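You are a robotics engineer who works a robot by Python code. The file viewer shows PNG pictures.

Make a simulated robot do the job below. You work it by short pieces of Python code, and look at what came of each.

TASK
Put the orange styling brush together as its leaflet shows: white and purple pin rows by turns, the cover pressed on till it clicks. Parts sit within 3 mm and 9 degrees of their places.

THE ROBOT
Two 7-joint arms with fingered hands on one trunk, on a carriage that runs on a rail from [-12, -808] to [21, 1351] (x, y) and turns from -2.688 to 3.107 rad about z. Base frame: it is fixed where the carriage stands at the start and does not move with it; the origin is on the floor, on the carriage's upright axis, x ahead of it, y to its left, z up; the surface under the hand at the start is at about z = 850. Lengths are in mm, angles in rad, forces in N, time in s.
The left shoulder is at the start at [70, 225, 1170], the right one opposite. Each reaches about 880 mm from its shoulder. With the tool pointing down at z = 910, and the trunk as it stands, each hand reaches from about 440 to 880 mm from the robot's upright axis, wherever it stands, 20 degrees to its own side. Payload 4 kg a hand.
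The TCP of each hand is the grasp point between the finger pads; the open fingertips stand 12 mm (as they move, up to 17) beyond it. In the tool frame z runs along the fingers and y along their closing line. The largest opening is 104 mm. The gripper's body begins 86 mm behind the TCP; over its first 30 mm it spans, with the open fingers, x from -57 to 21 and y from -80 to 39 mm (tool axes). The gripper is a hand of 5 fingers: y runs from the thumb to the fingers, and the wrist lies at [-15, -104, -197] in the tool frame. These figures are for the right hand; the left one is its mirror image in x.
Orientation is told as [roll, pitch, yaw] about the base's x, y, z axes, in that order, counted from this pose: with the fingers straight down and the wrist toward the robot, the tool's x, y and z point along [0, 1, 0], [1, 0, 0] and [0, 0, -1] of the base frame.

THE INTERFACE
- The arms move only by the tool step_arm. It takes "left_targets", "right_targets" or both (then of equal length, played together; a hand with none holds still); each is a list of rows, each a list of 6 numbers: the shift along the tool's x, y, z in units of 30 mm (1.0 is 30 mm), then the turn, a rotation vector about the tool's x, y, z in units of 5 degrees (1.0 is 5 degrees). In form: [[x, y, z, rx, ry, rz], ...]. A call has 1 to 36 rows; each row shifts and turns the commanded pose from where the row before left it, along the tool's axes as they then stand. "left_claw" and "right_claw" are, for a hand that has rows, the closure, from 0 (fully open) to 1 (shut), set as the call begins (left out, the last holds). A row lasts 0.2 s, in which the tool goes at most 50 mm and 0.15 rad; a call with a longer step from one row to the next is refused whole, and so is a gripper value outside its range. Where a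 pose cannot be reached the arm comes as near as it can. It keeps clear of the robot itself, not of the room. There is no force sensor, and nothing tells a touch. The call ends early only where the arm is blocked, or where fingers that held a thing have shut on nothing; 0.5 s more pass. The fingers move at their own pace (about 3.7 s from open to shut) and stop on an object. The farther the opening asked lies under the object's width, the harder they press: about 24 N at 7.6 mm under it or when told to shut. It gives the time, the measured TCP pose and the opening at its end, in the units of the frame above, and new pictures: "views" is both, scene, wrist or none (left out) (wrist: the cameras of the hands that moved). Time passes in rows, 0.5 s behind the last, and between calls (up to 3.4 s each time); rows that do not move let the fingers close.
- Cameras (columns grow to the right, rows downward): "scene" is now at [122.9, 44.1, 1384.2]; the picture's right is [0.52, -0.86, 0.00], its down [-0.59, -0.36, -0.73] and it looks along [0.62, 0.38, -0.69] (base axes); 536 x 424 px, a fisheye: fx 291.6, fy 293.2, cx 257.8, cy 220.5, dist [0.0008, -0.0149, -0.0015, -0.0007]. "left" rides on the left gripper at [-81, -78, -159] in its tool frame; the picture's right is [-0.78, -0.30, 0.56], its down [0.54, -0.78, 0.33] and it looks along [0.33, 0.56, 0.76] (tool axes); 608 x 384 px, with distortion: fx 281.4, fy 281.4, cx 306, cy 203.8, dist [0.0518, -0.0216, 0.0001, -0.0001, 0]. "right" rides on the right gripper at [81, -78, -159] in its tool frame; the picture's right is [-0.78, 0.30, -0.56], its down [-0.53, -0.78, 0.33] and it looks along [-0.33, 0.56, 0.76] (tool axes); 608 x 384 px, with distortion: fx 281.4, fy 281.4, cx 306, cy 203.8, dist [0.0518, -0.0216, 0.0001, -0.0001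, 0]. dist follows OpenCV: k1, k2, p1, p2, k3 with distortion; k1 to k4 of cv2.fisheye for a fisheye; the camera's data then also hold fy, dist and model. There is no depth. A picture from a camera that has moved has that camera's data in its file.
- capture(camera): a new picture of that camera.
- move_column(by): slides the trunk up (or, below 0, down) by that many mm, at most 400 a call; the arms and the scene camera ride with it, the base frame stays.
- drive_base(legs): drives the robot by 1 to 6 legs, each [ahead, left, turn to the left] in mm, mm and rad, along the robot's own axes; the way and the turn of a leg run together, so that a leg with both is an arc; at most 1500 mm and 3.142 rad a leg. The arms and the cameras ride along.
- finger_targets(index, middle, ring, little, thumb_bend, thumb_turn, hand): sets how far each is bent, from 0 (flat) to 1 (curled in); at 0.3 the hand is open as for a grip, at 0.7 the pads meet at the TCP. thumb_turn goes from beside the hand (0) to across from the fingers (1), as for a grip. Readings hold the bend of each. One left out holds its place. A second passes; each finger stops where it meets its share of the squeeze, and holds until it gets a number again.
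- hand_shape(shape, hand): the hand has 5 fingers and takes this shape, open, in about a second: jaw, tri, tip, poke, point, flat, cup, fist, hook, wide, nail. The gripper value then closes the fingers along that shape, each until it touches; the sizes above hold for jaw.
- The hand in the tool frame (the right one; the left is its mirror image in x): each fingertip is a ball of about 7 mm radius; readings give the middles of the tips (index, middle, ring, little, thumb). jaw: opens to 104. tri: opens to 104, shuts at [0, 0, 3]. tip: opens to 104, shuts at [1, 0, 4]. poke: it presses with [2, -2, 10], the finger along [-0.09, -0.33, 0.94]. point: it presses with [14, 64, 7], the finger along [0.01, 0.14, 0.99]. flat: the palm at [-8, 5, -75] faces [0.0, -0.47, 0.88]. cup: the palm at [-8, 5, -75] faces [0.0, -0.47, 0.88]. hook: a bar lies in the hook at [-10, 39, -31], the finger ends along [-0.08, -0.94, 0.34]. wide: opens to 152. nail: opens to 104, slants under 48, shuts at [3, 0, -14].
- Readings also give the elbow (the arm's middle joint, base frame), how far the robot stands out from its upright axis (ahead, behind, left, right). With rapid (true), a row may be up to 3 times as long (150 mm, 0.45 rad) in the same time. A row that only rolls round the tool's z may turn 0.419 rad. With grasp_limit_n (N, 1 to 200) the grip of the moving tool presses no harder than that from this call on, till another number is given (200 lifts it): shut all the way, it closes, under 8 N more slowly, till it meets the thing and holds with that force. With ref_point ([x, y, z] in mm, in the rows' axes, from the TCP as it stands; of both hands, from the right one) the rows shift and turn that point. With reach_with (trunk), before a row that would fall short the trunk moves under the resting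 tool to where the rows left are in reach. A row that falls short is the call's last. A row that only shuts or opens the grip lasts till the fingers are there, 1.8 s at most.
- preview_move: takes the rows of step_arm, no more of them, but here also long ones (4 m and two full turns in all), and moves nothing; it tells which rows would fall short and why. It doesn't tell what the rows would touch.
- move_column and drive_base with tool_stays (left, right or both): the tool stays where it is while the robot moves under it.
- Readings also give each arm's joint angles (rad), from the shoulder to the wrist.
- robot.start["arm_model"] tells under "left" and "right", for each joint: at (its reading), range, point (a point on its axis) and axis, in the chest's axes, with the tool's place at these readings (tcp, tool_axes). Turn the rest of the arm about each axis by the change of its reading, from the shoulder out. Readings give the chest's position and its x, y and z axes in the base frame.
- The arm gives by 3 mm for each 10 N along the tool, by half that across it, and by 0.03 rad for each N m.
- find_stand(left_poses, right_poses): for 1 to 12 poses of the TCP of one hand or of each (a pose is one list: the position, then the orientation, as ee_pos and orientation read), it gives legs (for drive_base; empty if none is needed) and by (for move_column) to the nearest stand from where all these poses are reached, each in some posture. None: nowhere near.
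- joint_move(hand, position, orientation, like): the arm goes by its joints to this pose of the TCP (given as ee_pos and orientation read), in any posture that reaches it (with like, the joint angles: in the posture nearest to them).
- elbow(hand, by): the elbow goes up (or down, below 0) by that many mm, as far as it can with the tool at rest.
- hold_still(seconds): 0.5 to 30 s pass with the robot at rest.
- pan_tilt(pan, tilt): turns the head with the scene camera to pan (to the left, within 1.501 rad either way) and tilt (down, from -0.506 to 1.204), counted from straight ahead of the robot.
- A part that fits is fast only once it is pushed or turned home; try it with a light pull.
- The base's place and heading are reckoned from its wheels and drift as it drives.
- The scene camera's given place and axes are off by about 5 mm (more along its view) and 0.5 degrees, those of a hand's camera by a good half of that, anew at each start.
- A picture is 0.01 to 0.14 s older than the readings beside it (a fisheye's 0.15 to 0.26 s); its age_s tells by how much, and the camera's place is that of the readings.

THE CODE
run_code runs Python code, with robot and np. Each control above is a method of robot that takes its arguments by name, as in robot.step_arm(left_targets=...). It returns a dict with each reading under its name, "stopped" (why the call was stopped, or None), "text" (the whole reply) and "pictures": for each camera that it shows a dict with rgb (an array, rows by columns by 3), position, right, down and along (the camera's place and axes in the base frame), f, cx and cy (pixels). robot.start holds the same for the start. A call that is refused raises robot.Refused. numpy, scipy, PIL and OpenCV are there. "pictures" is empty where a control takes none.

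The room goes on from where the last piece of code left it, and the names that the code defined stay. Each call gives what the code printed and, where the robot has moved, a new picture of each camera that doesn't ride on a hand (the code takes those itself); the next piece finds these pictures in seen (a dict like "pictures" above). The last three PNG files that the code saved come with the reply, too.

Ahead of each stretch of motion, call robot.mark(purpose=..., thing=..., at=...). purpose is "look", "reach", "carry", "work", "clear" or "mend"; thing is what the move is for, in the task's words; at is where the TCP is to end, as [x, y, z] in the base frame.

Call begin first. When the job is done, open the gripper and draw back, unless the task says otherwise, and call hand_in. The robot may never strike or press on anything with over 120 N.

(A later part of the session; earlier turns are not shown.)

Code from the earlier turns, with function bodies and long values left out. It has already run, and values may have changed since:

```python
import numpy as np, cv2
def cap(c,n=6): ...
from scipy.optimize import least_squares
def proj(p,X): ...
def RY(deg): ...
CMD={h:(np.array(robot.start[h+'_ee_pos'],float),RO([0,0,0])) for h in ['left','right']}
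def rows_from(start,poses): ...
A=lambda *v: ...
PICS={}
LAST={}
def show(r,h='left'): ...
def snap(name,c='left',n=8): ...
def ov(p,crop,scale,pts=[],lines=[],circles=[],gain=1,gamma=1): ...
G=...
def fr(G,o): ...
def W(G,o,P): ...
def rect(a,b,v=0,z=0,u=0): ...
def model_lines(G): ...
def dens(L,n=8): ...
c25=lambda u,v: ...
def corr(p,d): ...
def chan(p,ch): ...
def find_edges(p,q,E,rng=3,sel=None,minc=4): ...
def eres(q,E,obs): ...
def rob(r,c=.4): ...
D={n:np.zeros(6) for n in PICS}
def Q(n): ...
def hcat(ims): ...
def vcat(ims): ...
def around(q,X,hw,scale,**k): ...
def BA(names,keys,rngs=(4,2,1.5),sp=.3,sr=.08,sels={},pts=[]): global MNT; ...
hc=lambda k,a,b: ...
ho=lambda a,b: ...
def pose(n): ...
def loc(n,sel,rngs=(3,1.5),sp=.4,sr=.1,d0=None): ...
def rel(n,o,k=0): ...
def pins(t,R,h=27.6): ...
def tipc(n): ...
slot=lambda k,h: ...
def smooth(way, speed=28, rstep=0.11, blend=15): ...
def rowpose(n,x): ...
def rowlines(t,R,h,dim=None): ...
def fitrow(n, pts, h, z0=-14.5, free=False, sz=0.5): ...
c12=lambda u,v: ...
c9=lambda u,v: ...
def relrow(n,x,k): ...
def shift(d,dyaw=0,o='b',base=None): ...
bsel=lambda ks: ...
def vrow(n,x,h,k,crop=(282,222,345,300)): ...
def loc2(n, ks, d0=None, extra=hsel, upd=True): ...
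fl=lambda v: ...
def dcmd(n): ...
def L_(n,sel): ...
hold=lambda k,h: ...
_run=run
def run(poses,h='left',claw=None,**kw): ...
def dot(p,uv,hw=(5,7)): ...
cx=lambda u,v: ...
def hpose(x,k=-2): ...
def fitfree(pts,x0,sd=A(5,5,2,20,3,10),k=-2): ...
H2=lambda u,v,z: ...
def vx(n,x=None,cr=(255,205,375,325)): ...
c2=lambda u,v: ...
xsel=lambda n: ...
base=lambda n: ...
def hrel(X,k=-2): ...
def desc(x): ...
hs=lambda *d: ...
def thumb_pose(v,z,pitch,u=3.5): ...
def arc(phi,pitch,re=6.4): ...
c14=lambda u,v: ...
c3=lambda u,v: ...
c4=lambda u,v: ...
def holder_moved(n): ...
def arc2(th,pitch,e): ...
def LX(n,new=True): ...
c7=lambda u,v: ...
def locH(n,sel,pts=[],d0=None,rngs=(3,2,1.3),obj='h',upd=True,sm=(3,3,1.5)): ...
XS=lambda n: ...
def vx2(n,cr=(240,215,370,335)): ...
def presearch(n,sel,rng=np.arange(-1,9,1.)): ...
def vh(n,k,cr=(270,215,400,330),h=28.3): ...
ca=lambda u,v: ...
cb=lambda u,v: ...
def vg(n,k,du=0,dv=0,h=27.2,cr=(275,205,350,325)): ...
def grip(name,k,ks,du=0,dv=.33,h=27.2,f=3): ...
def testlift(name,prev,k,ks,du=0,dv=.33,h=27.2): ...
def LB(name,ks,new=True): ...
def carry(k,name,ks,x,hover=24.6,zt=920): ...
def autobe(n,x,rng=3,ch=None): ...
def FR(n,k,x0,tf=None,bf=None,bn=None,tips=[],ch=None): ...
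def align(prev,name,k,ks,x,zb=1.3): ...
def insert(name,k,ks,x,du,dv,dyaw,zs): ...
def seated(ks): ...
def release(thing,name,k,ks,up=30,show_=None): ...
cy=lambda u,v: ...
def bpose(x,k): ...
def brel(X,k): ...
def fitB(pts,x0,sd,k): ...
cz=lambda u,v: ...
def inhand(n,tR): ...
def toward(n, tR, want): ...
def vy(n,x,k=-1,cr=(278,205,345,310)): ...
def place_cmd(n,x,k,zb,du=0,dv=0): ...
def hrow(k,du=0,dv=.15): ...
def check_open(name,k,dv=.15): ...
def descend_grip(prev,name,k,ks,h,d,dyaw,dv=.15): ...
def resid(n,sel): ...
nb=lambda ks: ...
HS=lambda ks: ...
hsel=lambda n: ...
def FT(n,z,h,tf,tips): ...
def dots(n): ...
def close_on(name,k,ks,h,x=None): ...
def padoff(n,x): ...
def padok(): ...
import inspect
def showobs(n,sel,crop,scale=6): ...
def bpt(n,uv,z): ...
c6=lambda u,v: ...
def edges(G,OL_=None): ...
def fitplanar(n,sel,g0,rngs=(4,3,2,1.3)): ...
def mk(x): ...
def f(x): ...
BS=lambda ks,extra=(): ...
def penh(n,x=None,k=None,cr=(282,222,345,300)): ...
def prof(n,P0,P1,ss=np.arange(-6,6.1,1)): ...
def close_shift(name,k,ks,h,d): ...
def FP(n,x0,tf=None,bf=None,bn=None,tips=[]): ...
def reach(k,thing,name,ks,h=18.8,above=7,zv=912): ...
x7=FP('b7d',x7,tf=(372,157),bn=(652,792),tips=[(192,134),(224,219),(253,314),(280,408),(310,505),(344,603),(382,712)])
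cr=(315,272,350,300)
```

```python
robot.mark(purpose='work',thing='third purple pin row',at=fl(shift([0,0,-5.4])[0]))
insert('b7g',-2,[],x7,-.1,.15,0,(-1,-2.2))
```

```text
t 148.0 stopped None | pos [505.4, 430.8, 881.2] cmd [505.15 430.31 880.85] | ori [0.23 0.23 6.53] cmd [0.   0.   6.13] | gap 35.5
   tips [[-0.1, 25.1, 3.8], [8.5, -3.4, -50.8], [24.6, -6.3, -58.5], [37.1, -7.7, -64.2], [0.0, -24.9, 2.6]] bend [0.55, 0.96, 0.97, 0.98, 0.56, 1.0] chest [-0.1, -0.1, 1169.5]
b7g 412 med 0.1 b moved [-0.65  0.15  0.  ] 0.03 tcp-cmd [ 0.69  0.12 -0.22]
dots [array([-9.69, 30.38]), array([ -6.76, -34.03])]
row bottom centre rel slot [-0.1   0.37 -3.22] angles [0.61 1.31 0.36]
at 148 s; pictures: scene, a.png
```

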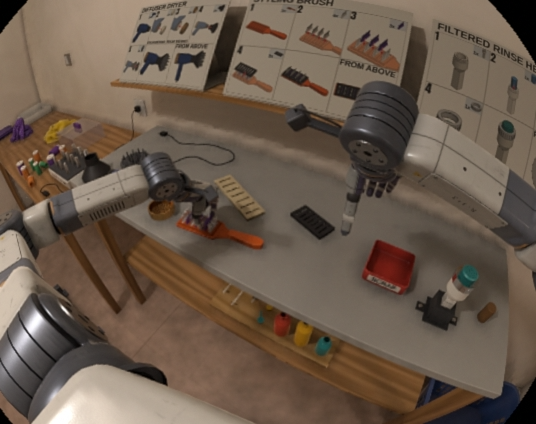

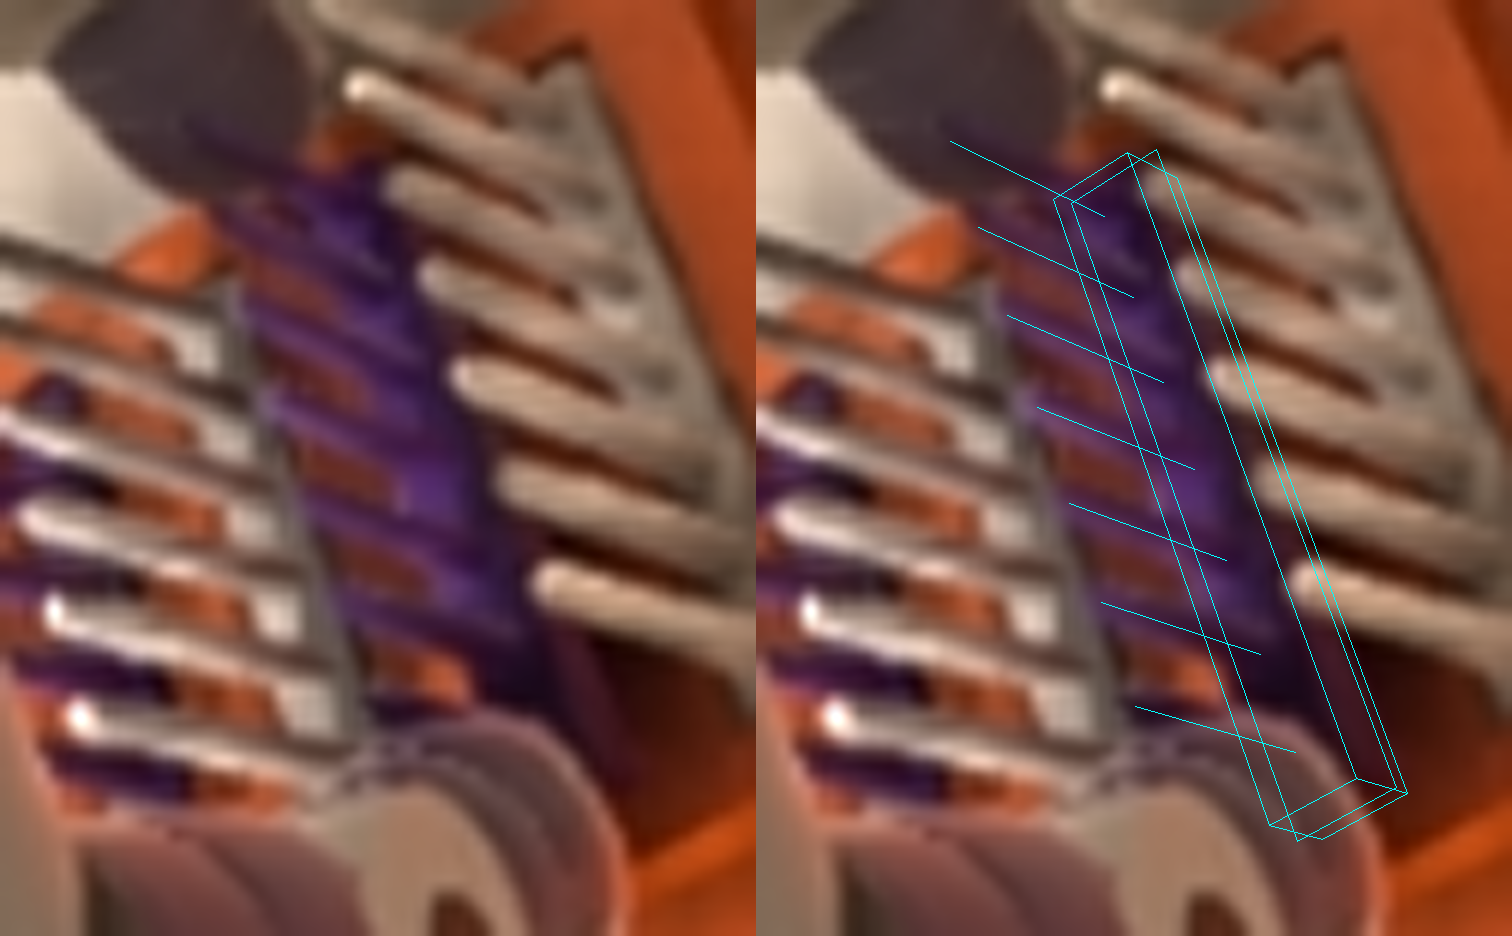

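```python
insert('b7h',-2,[],x7,0,-.1,0,(-1.5,-3))
c,e=relrow('b7h',x7,-2)
if c[2]<-5.3:
    release('third purple pin row','r7',-2,[],up=38,show_=[-3,-2,-1])
    ov(Q('r7'),(0,0,608,384),2.5,gain=1.2,lines=dens(model_lines(G)[16:])).save('c.png')
```

```text
t 148.9 stopped None | pos [505.2, 430.7, 878.7] cmd [505.16 430.21 877.85] | ori [0.11 0.11 6.53] cmd [0.   0.   6.13] | gap 35.5
   tips [[-0.1, 25.1, 3.8], [8.5, -3.4, -50.8], [24.6, -6.3, -58.5], [37.1, -7.7, -64.2], [0.0, -24.9, 2.6]] bend [0.55, 0.96, 0.97, 0.98, 0.56, 1.0] chest [-0.2, -0.1, 1169.5]
b7h 411 med 0.11 b moved [-0.04 -0.09  0.  ] 0.03 tcp-cmd [ 1.46 -0.22  0.34]
dots [array([-9.67, 30.34]), array([ -6.76, -34.12])]
row bottom centre rel slot [ 0.68 -0.08 -5.66] angles [0.55 1.26 0.36]
row bottom centre rel slot [ 0.68 -0.08 -5.66] angles [0.55 1.26 0.36]
t 150.1 stopped None | pos [505.3, 430.7, 878.6] cmd [505.16 430.21 878.35] | ori [0.23 0.11 6.53] cmd [0.   0.   6.13] | gap 52.1
   tips [[0.2, 33.4, 3.4], [8.6, -4.6, -48.7], [24.4, -7.7, -55.9], [35.5, -8.1, -61.9], [1.5, -34.0, 3.7]] bend [0.49, 0.93, 0.95, 0.96, 0.5, 1.0] chest [-0.1, -0.1, 1169.5]
t 151.3 stopped None | pos [504.7, 430.6, 916.2] cmd [505.16 430.21 916.35] | ori [0.23 0.11 6.53] cmd [0.   0.   6.13] | gap 52.4
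   tips [[0.2, 33.4, 3.4], [7.9, -4.4, -46.9], [24.4, -7.7, -55.9], [35.5, -8.1, -61.9], [1.5, -34.0, 3.7]] bend [0.49, 0.93, 0.95, 0.96, 0.5, 1.0] chest [-0.2, -0.2, 1169.5]
r7 398 med 0.11 b moved [-0.05 -0.05  0.  ] -0.02 tcp-cmd [0.86 0.6  0.11]
at 151 s; pictures: scene, a.png, b.png, c.png
```

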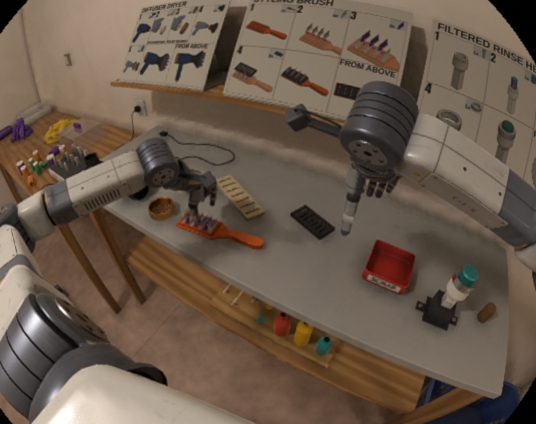

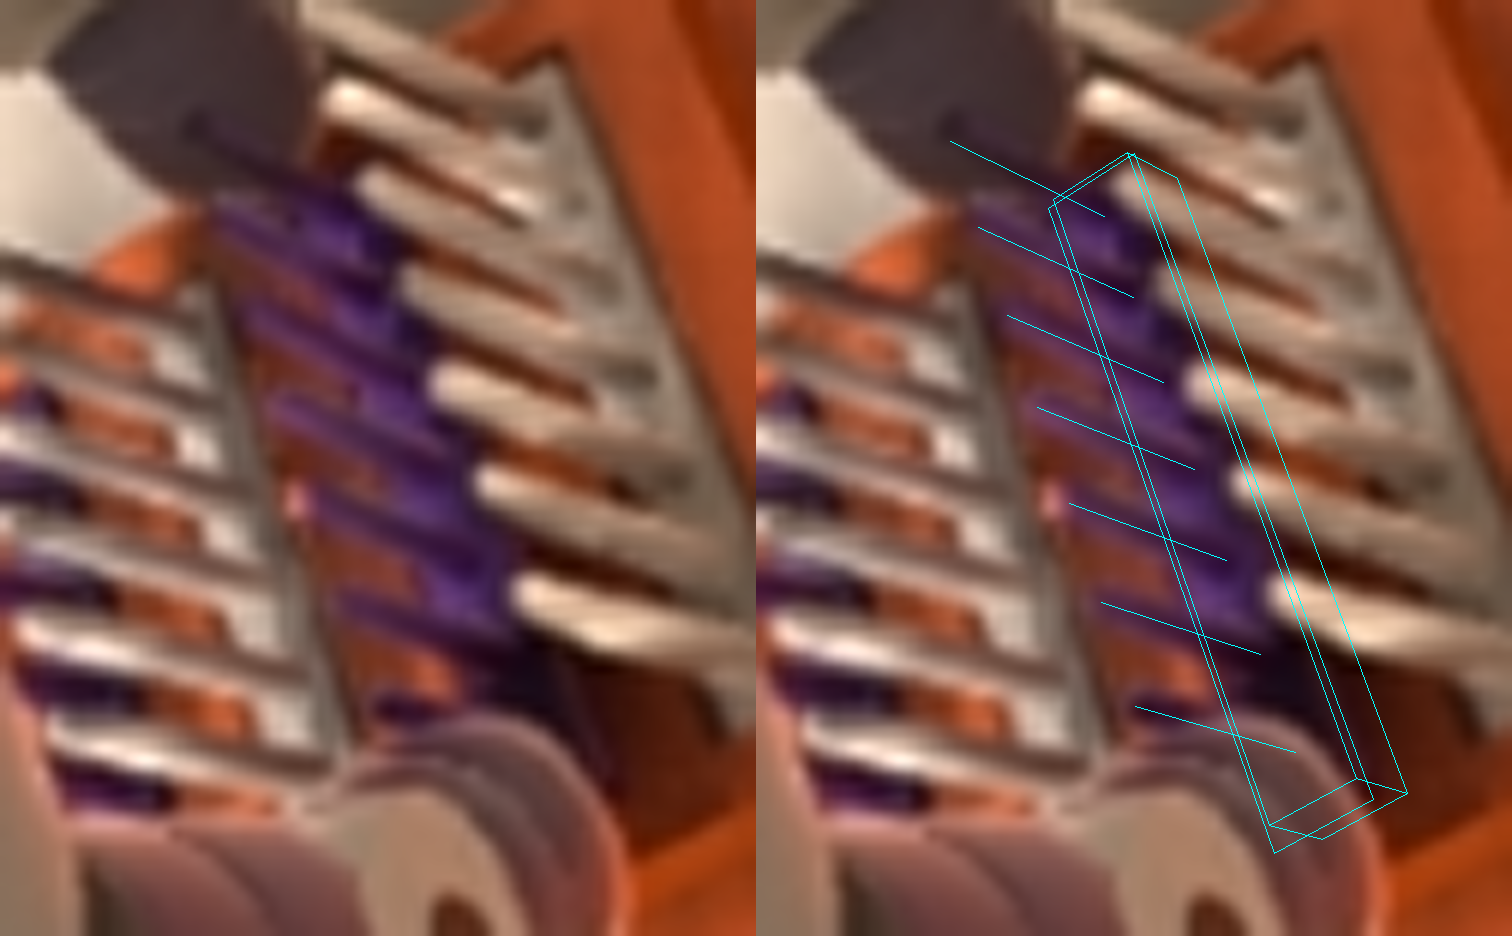

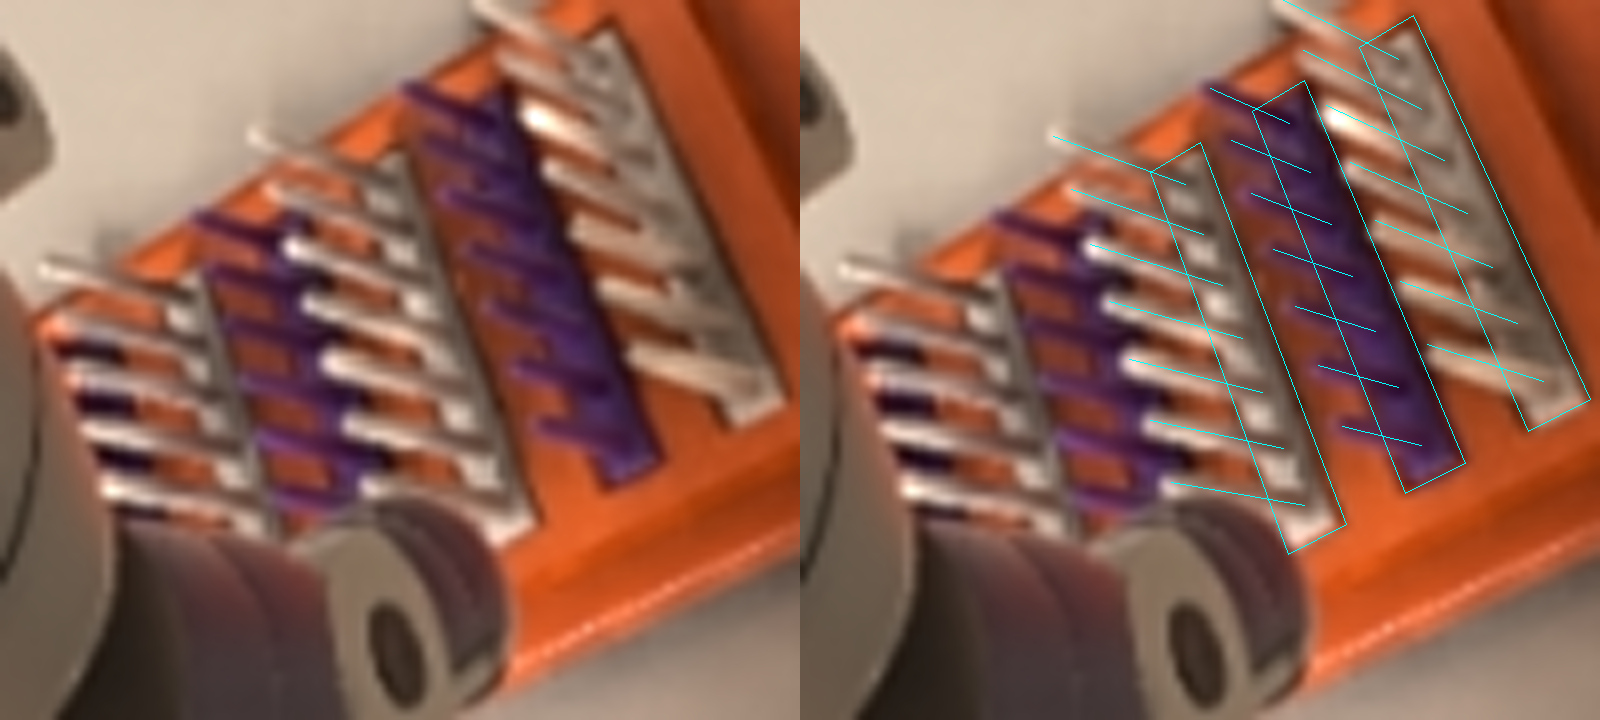

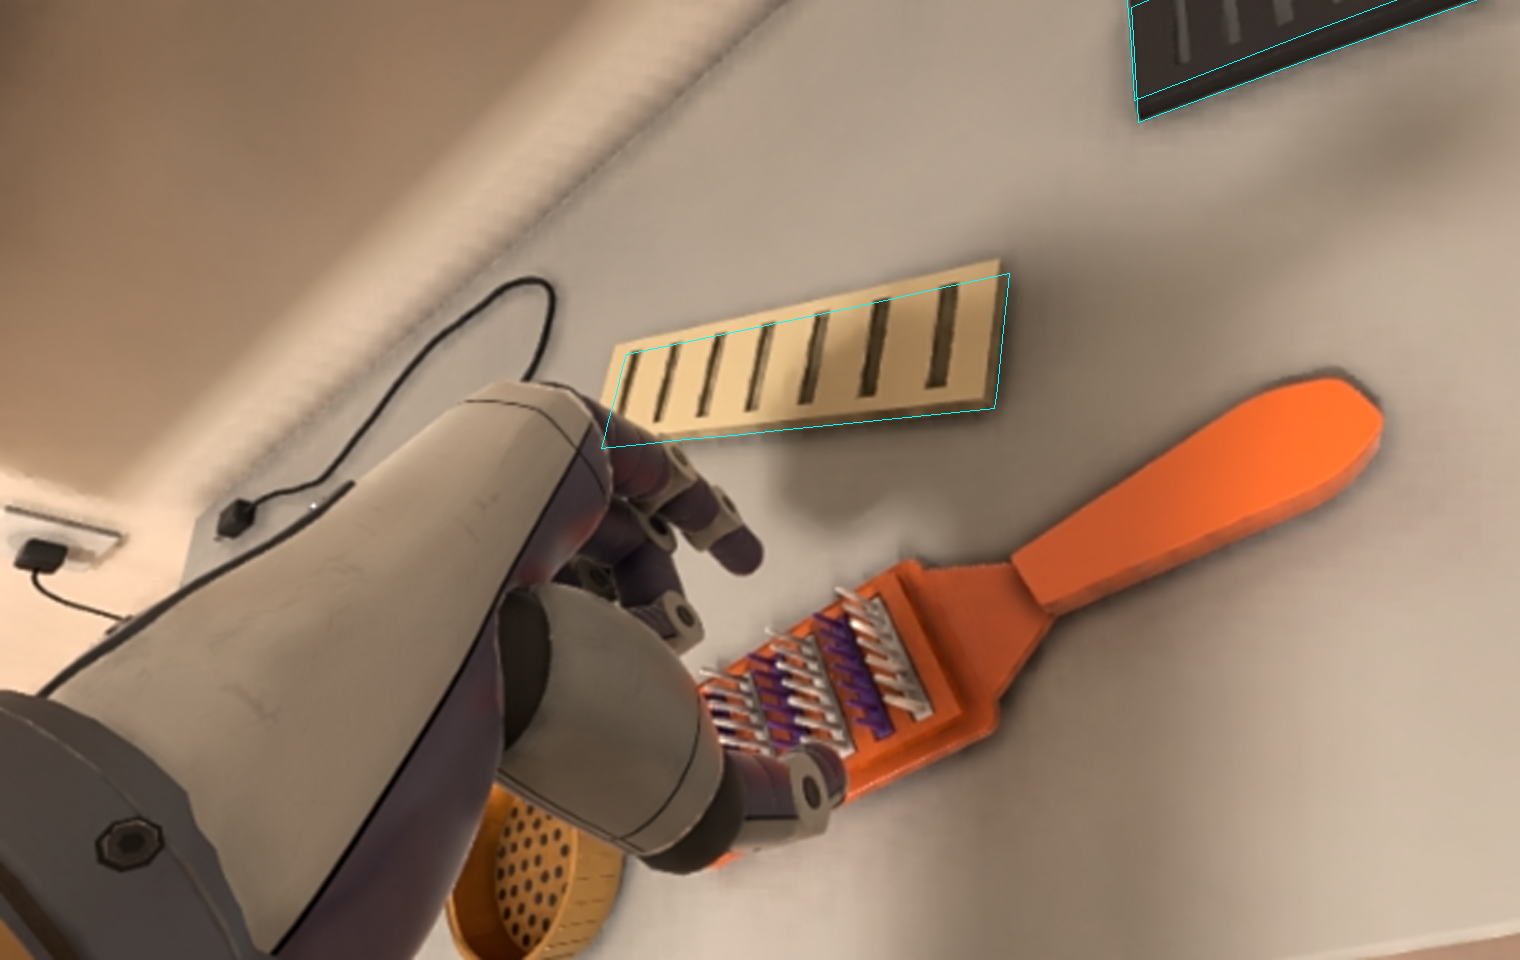

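```python
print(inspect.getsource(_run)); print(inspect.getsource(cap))
import re
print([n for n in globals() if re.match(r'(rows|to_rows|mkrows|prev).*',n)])
snap('R5','right'); D['R5']=D['R4']
q=Q('R5'); uv=proj(q,fr(G,'c')[0]); print(uv)
ov(q,(0,0,608,384),2.5,gain=1.2,lines=dens(model_lines(G)[17:])).save('a.png')
E=edges(G); to,Ro=fr(G,'c')
for n,e in E.items():
    if n[0]=='c': print(n,Ro.T@(e[0]-to),Ro.T@(e[1]-to),e[3:])
```

```text
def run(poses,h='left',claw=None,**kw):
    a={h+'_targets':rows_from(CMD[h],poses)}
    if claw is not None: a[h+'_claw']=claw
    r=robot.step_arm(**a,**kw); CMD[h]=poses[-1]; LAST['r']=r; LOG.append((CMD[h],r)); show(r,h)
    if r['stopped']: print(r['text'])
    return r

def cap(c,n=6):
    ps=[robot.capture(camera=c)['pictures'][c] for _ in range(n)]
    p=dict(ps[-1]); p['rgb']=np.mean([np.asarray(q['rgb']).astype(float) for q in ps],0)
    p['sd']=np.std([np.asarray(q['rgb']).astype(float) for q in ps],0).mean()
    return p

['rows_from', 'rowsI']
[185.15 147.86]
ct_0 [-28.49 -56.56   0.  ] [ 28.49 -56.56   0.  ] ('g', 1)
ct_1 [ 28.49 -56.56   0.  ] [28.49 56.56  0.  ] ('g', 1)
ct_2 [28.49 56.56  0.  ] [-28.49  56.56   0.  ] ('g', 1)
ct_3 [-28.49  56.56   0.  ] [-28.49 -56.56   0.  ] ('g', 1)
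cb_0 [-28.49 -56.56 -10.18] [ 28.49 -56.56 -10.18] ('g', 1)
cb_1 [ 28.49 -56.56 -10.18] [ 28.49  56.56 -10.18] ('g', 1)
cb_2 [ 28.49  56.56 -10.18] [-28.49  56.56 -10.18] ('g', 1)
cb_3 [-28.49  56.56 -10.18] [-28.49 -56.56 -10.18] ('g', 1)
at 151 s; pictures: a.png
```

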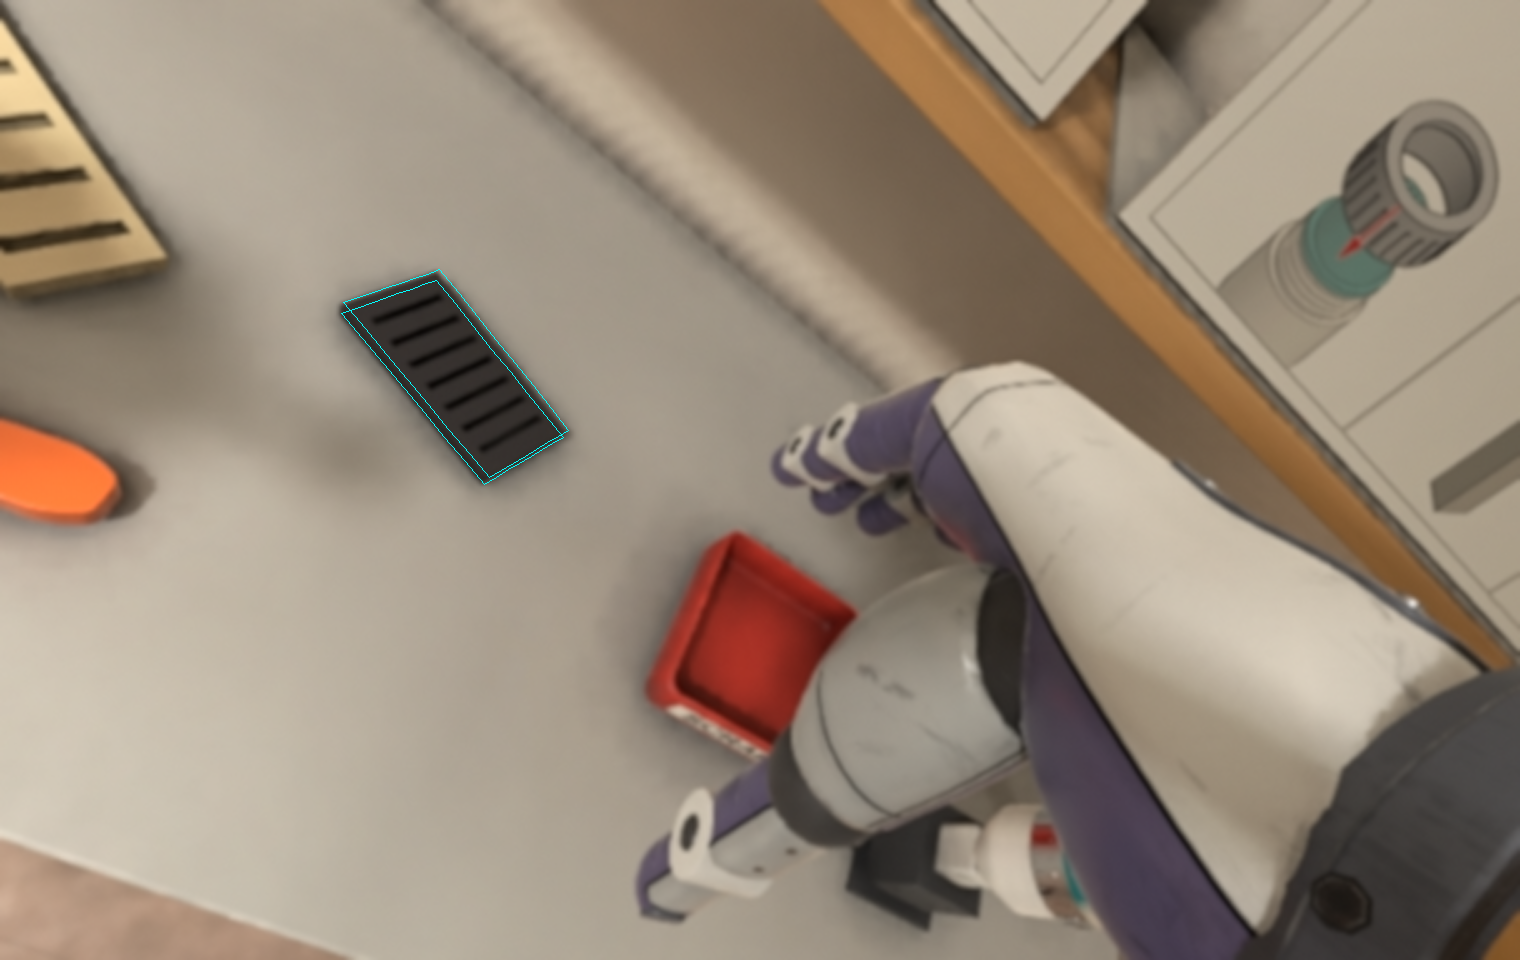

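```python
robot.mark(purpose='reach',thing='cover',at=fl(W(G,'c',[0,0,1.5])))
r=robot.hand_shape(shape='tri',hand='left'); LAST['r']=r; show(r,'left')
RC=RY(G['cyaw']); tg=W(G,'c',[0,0,8])
path=smooth([CMD['left'],(A(tg[0],tg[1],897),RC),(tg,RC)],blend=18,speed=34)
print(len(path)); print(robot.preview_move(left_targets=rows_from(CMD['left'],path))['text'][:1500])
```

```text
t 152.2 stopped None | pos [504.7, 430.6, 916.2] cmd [505.16 430.21 916.35] | ori [0.23 0.11 6.53] cmd [0.   0.   6.13] | gap 100.8
   tips [[-8.7, 57.3, 3.5], [9.5, 53.8, 3.5], [24.4, -7.7, -55.9], [35.5, -8.1, -61.9], [0.0, -58.3, 2.2]] bend [0.31, 0.34, 0.95, 0.96, 0.33, 0.98] chest [-0.1, -0.1, 1169.5]
14
every row is in reach
left fingertips at the last pose, as now bent (base frame): [[713.0, 180.0, 865.0], [717.0, 198.0, 865.0], [666.0, 236.0, 925.0], [670.0, 246.0, 931.0], [609.0, 232.0, 867.0]]
at 152 s; pictures: scene
```

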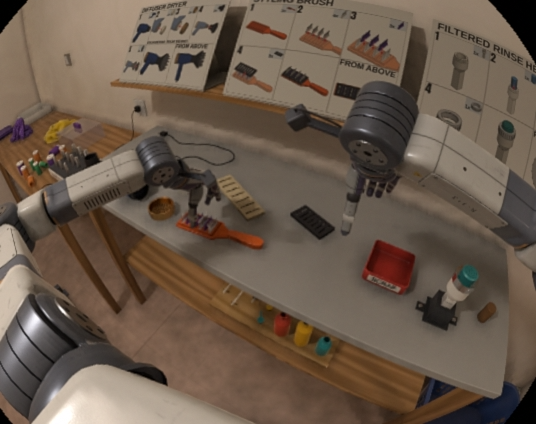

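```python
run(path,claw=.28,grasp_limit_n=14)
snap('c1'); CS=lambda n:n[0]=='c'
D['c1']=dcmd('c1')
ov(Q('c1'),(0,0,608,384),2.5,gain=1.2,lines=dens(model_lines(G)[17:]),circles=tipc('c1')).save('a.png')
ov(Q('c1'),(210,170,410,370),6,gain=2,gamma=.8).save('b.png')
```

```text
t 155.4 stopped None | pos [662.8, 209.2, 869.6] cmd [663.53 209.23 869.49] | ori [ -0.11   0.17 -22.06] cmd [  0.     0.   -22.19] | gap 73.8
   tips [[-8.6, 43.8, 4.2], [9.0, 44.0, 3.4], [24.8, -5.9, -53.9], [35.9, -7.8, -61.0], [0.2, -45.5, 3.2]] bend [0.41, 0.41, 0.95, 0.96, 0.43, 0.99] chest [-0.1, -0.1, 1169.5]
at 155 s; pictures: scene, a.png, b.png
```

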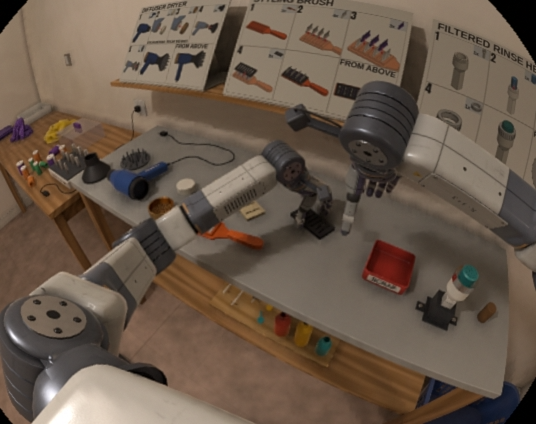

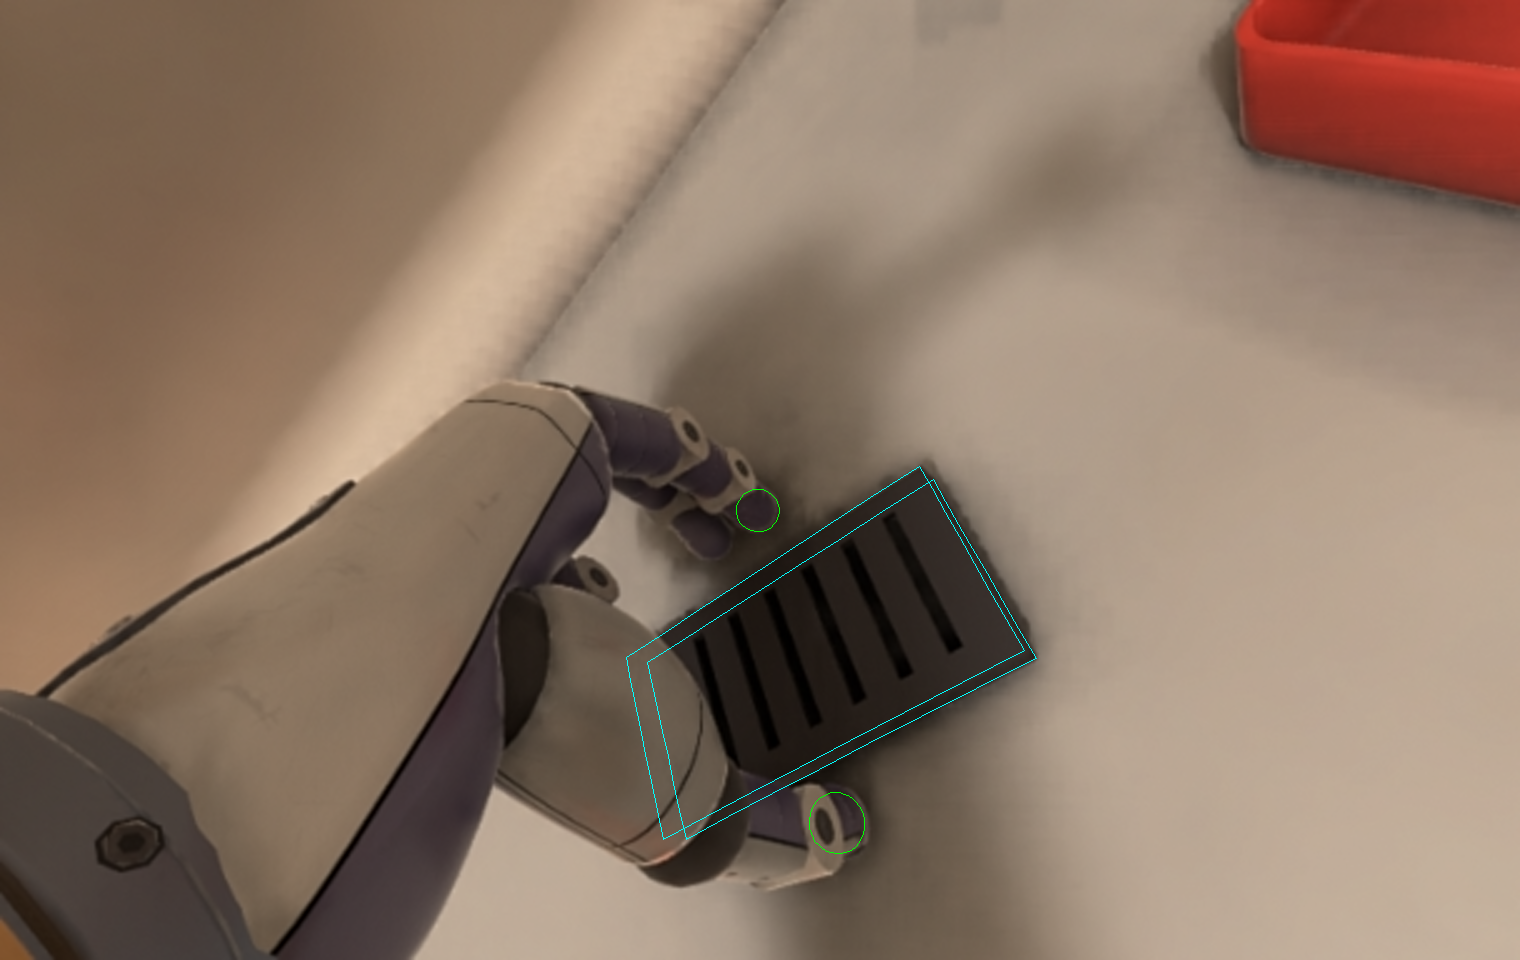

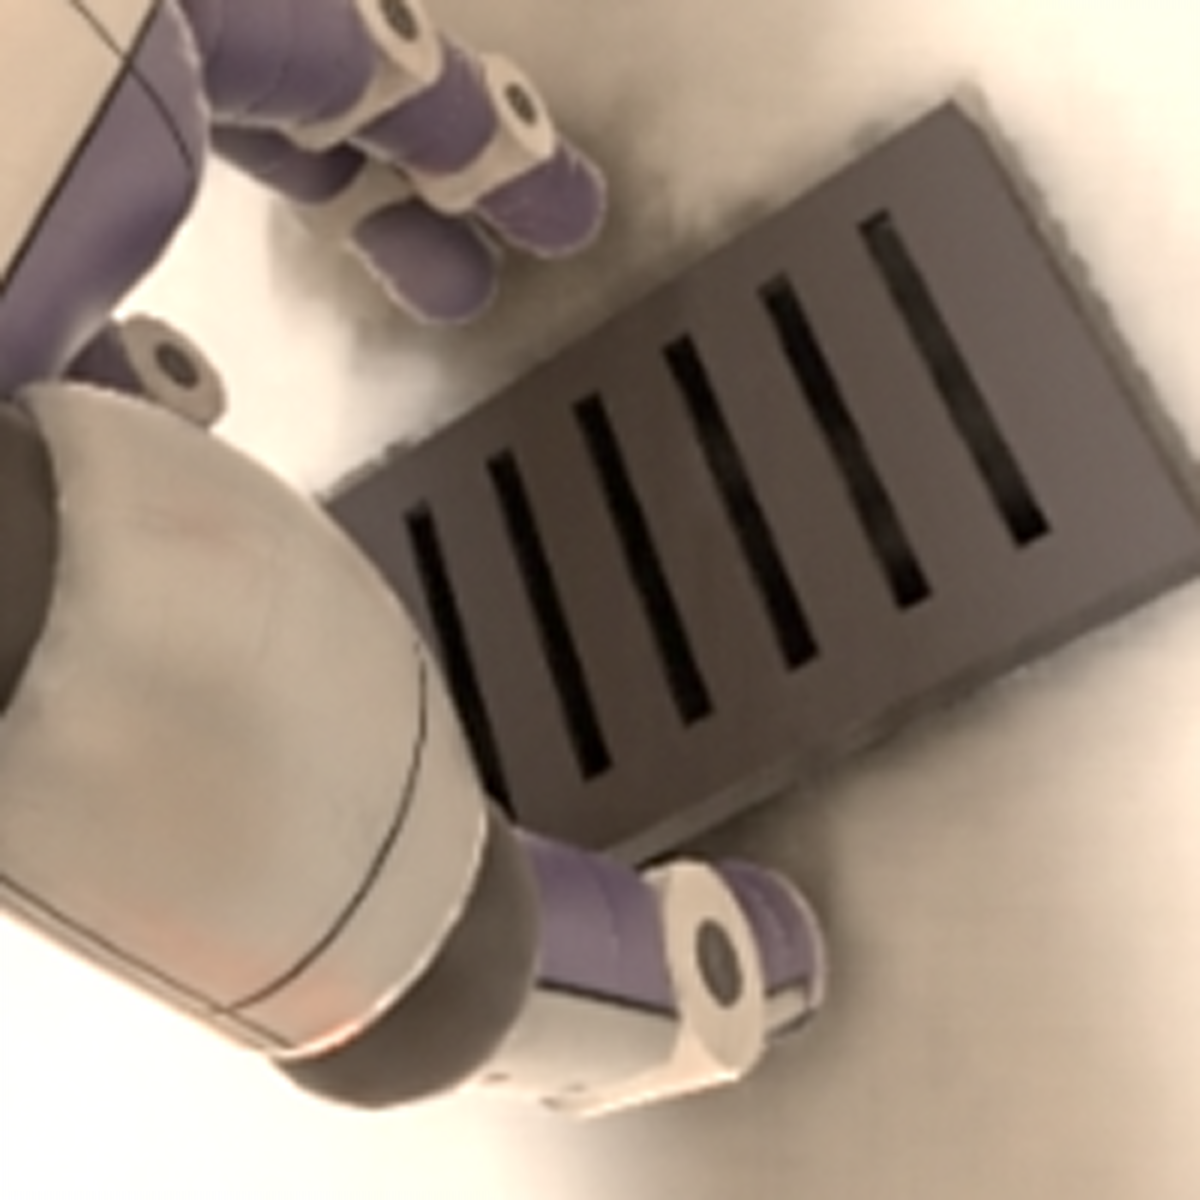

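```python
CV=dict(A=57.,B=113.,H=10.,L=41.,W=4.2)
def cedges(t,R,m=None):
    m=m or CV; E={}; f=lambda P:t+np.array(P)@R.T
    for k in range(-3,4):
        P=f(rect(m['L'],m['W'],k*14.)); c=P[:4].mean(0)
        for i in range(4): E['ks%d_%d'%(k,i)]=(P[i],P[i+1],c,'g',1)
    for nm,z in(('kt',0),('kb',-m['H'])):
        P=f(rect(m['A'],m['B'],z=z)); c=P[:4].mean(0)
        for i in range(4): E['%s_%d'%(nm,i)]=(P[i],P[i+1],c,'g',1)
    return E
def clines(t,R,m=None): return dens([np.array(e[:2]) for n,e in cedges(t,R,m).items() if n not in('kb_1','kb_2')])
def fitcov(n,x0,sel,free=False,rngs=(3,2,1.3),S=(3,3,2,1,1,2),p=None,minc=2):
    p=p or PICS[n]; q=Q(n); x=np.r_[x0,np.zeros(5)]; X0=x.copy(); SS=np.r_[S,[1.5 if free else 1e-3]*5]
    mm=lambda x:{k:CV[k]+d for k,d in zip('ABHLW',x[6:])}
    EE=lambda x:cedges(*rowpose(n,x[:6]),mm(x))
    for rng in rngs:
        ob=find_edges(p,q,EE(x),rng,sel,minc=minc)
        so=least_squares(lambda y:np.r_[(y-X0)/SS,rob(eres(q,EE(y),ob),max(.4,rng/3))/.4],x); x=so.x
    r=eres(q,EE(x),ob); print(n,'cover in hand',x[:6],mm(x) if free else '',len(ob),'med',np.median(abs(r)).round(2),'sd',np.sqrt(np.diag(np.linalg.inv(so.jac.T@so.jac))))
    print(' | '.join('%s %d %.2f'%(nm,len(rr),np.median(rr)) for nm in sorted(set(o[0] for o in ob)) for rr in [[a for a,o in zip(r,ob) if o[0]==nm]]))
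    LAST['ob']=ob
    return x[:6],mm(x)
xc=inhand('c1',fr(G,'c'))
KS=lambda n:n[:2]=='ks' and n[2]!='3' or n in('kt_1','kb_0','kb_3')
xc,m=fitcov('c1',xc,KS,free=True,S=(3,3,2,.3,.3,2))
ov(Q('c1'),(230,170,430,350),7,gain=2,gamma=.8,lines=clines(*rowpose('c1',xc),m)).save('a.png')
```

```text
row in hand [-0.14 -0.16 -8.9   0.04 -0.08 -0.1 ]
c1 cover in hand [-0.37 -0.76 -8.66  0.13 -0.03 -0.15] {'A': 57.29322114794387, 'B': 113.10731365759185, 'H': 10.123115810755662, 'L': 41.76589703313289, 'W': 3.9932930846696433} 361 med 0.08 sd [0.15 0.1  0.23 0.2  0.24 0.1  0.27 0.28 0.72 0.23 0.04]
kb_0 24 0.02 | kb_3 27 0.02 | ks-1_0 27 0.00 | ks-1_1 1 -0.06 | ks-1_2 27 -0.01 | ks-1_3 1 -0.12 | ks-2_0 28 0.01 | ks-2_1 1 -0.08 | ks-2_2 27 -0.00 | ks-2_3 1 -0.09 | ks-3_0 28 0.00 | ks-3_1 1 -0.00 | ks-3_2 28 0.01 | ks-3_3 1 0.04 | ks0_0 27 -0.00 | ks0_1 1 -0.04 | ks0_2 26 -0.00 | ks0_3 1 0.15 | ks1_0 25 -0.00 | ks1_1 1 0.17 | ks1_2 23 -0.00 | kt_1 35 0.05
at 155 s; pictures: a.png
```

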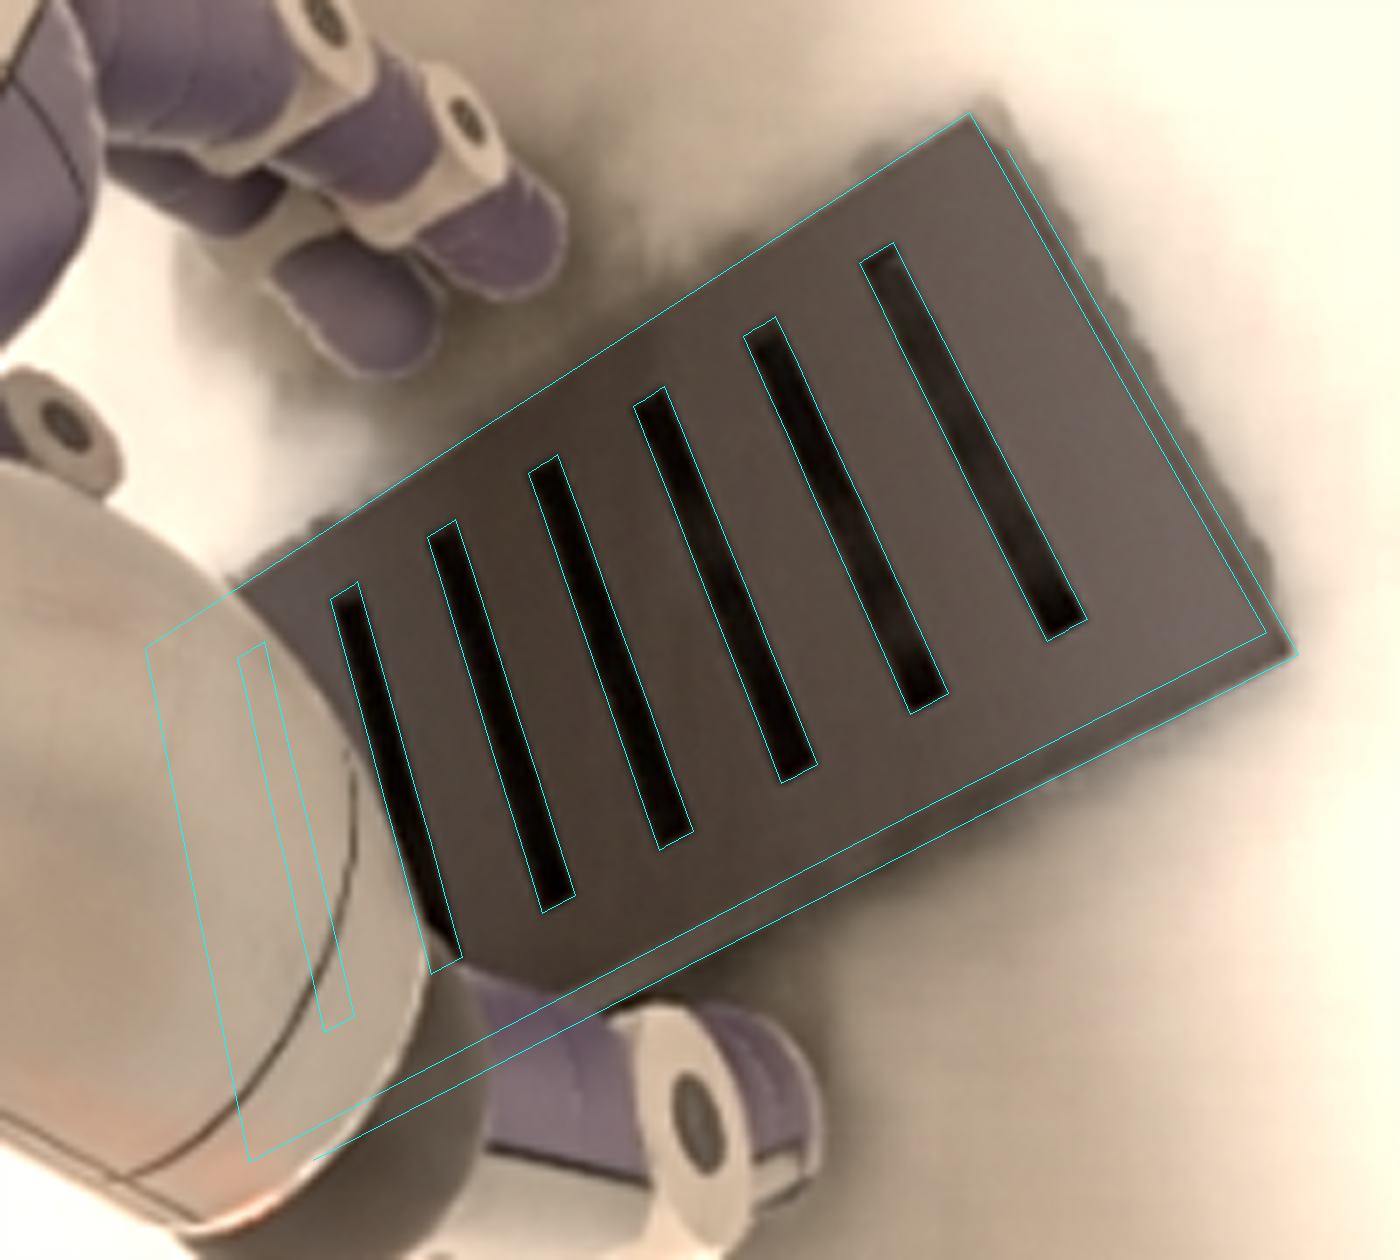

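```python
CV.update(m)
run([shift([0,-.5,-4.5],-.1,o='c'),shift([0,-.6,-7.3],-.15,o='c')],claw=.36)
snap('c2'); D['c2']=dcmd('c2'); xc,_=fitcov('c2',xc+A(0,.6,7.3,0,0,.15),KS,S=(3,3,2,.3,.3,2))
if -2.0<xc[2]<-.5:
    r=run([CMD['left']],claw=1.0,grasp_limit_n=12)
    snap('c3'); D['c3']=dcmd('c3'); xc,_=fitcov('c3',xc,KS,S=(3,3,2,2,2,2))
    ov(Q('c3'),(230,170,430,350),7,gain=2,gamma=.8,lines=clines(*rowpose('c3',xc))).save('a.png')
```

```text
t 156.3 stopped None | pos [662.7, 208.1, 861.7] cmd [663.31 208.67 862.19] | ori [ -0.11   0.06 -22.06] cmd [  0.     0.   -22.34] | gap 66.4
   tips [[-8.4, 40.0, 4.7], [9.3, 41.1, 4.1], [24.8, -5.9, -53.9], [35.2, -7.9, -61.3], [-0.6, -40.4, 2.8]] bend [0.44, 0.44, 0.95, 0.96, 0.45, 0.99] chest [-0.2, -0.1, 1169.5]
c2 cover in hand [-0.01  0.14 -1.23  0.13 -0.01 -0.17]  338 med 0.08 sd [0.1  0.05 0.12 0.14 0.21 0.1  0.   0.   0.   0.   0.  ]
kb_0 26 -0.02 | kb_3 22 0.03 | ks-1_0 28 -0.00 | ks-1_2 27 0.02 | ks-1_3 1 0.04 | ks-2_0 28 0.00 | ks-2_1 1 0.05 | ks-2_2 28 0.02 | ks-2_3 1 -0.03 | ks-3_0 29 0.02 | ks-3_1 1 0.02 | ks-3_2 29 -0.02 | ks-3_3 1 -0.00 | ks0_0 26 -0.01 | ks0_2 27 0.00 | ks0_3 1 0.02 | ks1_0 26 -0.01 | ks1_2 16 -0.10 | kt_1 20 0.02
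t 157.9 stopped None | pos [662.5, 208.3, 861.4] cmd [663.31 208.67 862.19] | ori [ -0.11   0.17 -22.06] cmd [  0.     0.   -22.34] | gap 51.5
   tips [[-8.0, 31.5, 4.0], [8.0, 32.3, 3.5], [25.0, -7.0, -59.5], [35.7, -7.3, -65.8], [-0.2, -34.6, 3.3]] bend [0.51, 0.51, 0.98, 0.99, 0.51, 1.0] chest [-0.1, -0.1, 1169.5]
c3 cover in hand [-0.56  0.1  -0.57 -0.06  0.27  0.07]  339 med 0.09 sd [0.12 0.06 0.14 0.16 0.26 0.11 0.   0.   0.   0.   0.  ]
kb_0 19 0.04 | kb_3 25 -0.02 | ks-1_0 28 0.01 | ks-1_2 28 0.04 | ks-1_3 1 0.00 | ks-2_0 28 0.01 | ks-2_1 1 0.04 | ks-2_2 28 -0.00 | ks-2_3 1 -0.02 | ks-3_0 29 0.05 | ks-3_1 1 0.06 | ks-3_2 29 0.01 | ks-3_3 1 -0.05 | ks0_0 26 -0.00 | ks0_2 27 -0.09 | ks0_3 1 0.04 | ks1_0 26 -0.03 | ks1_2 15 -0.08 | kt_1 25 -0.03
at 158 s; pictures: scene, a.png
```

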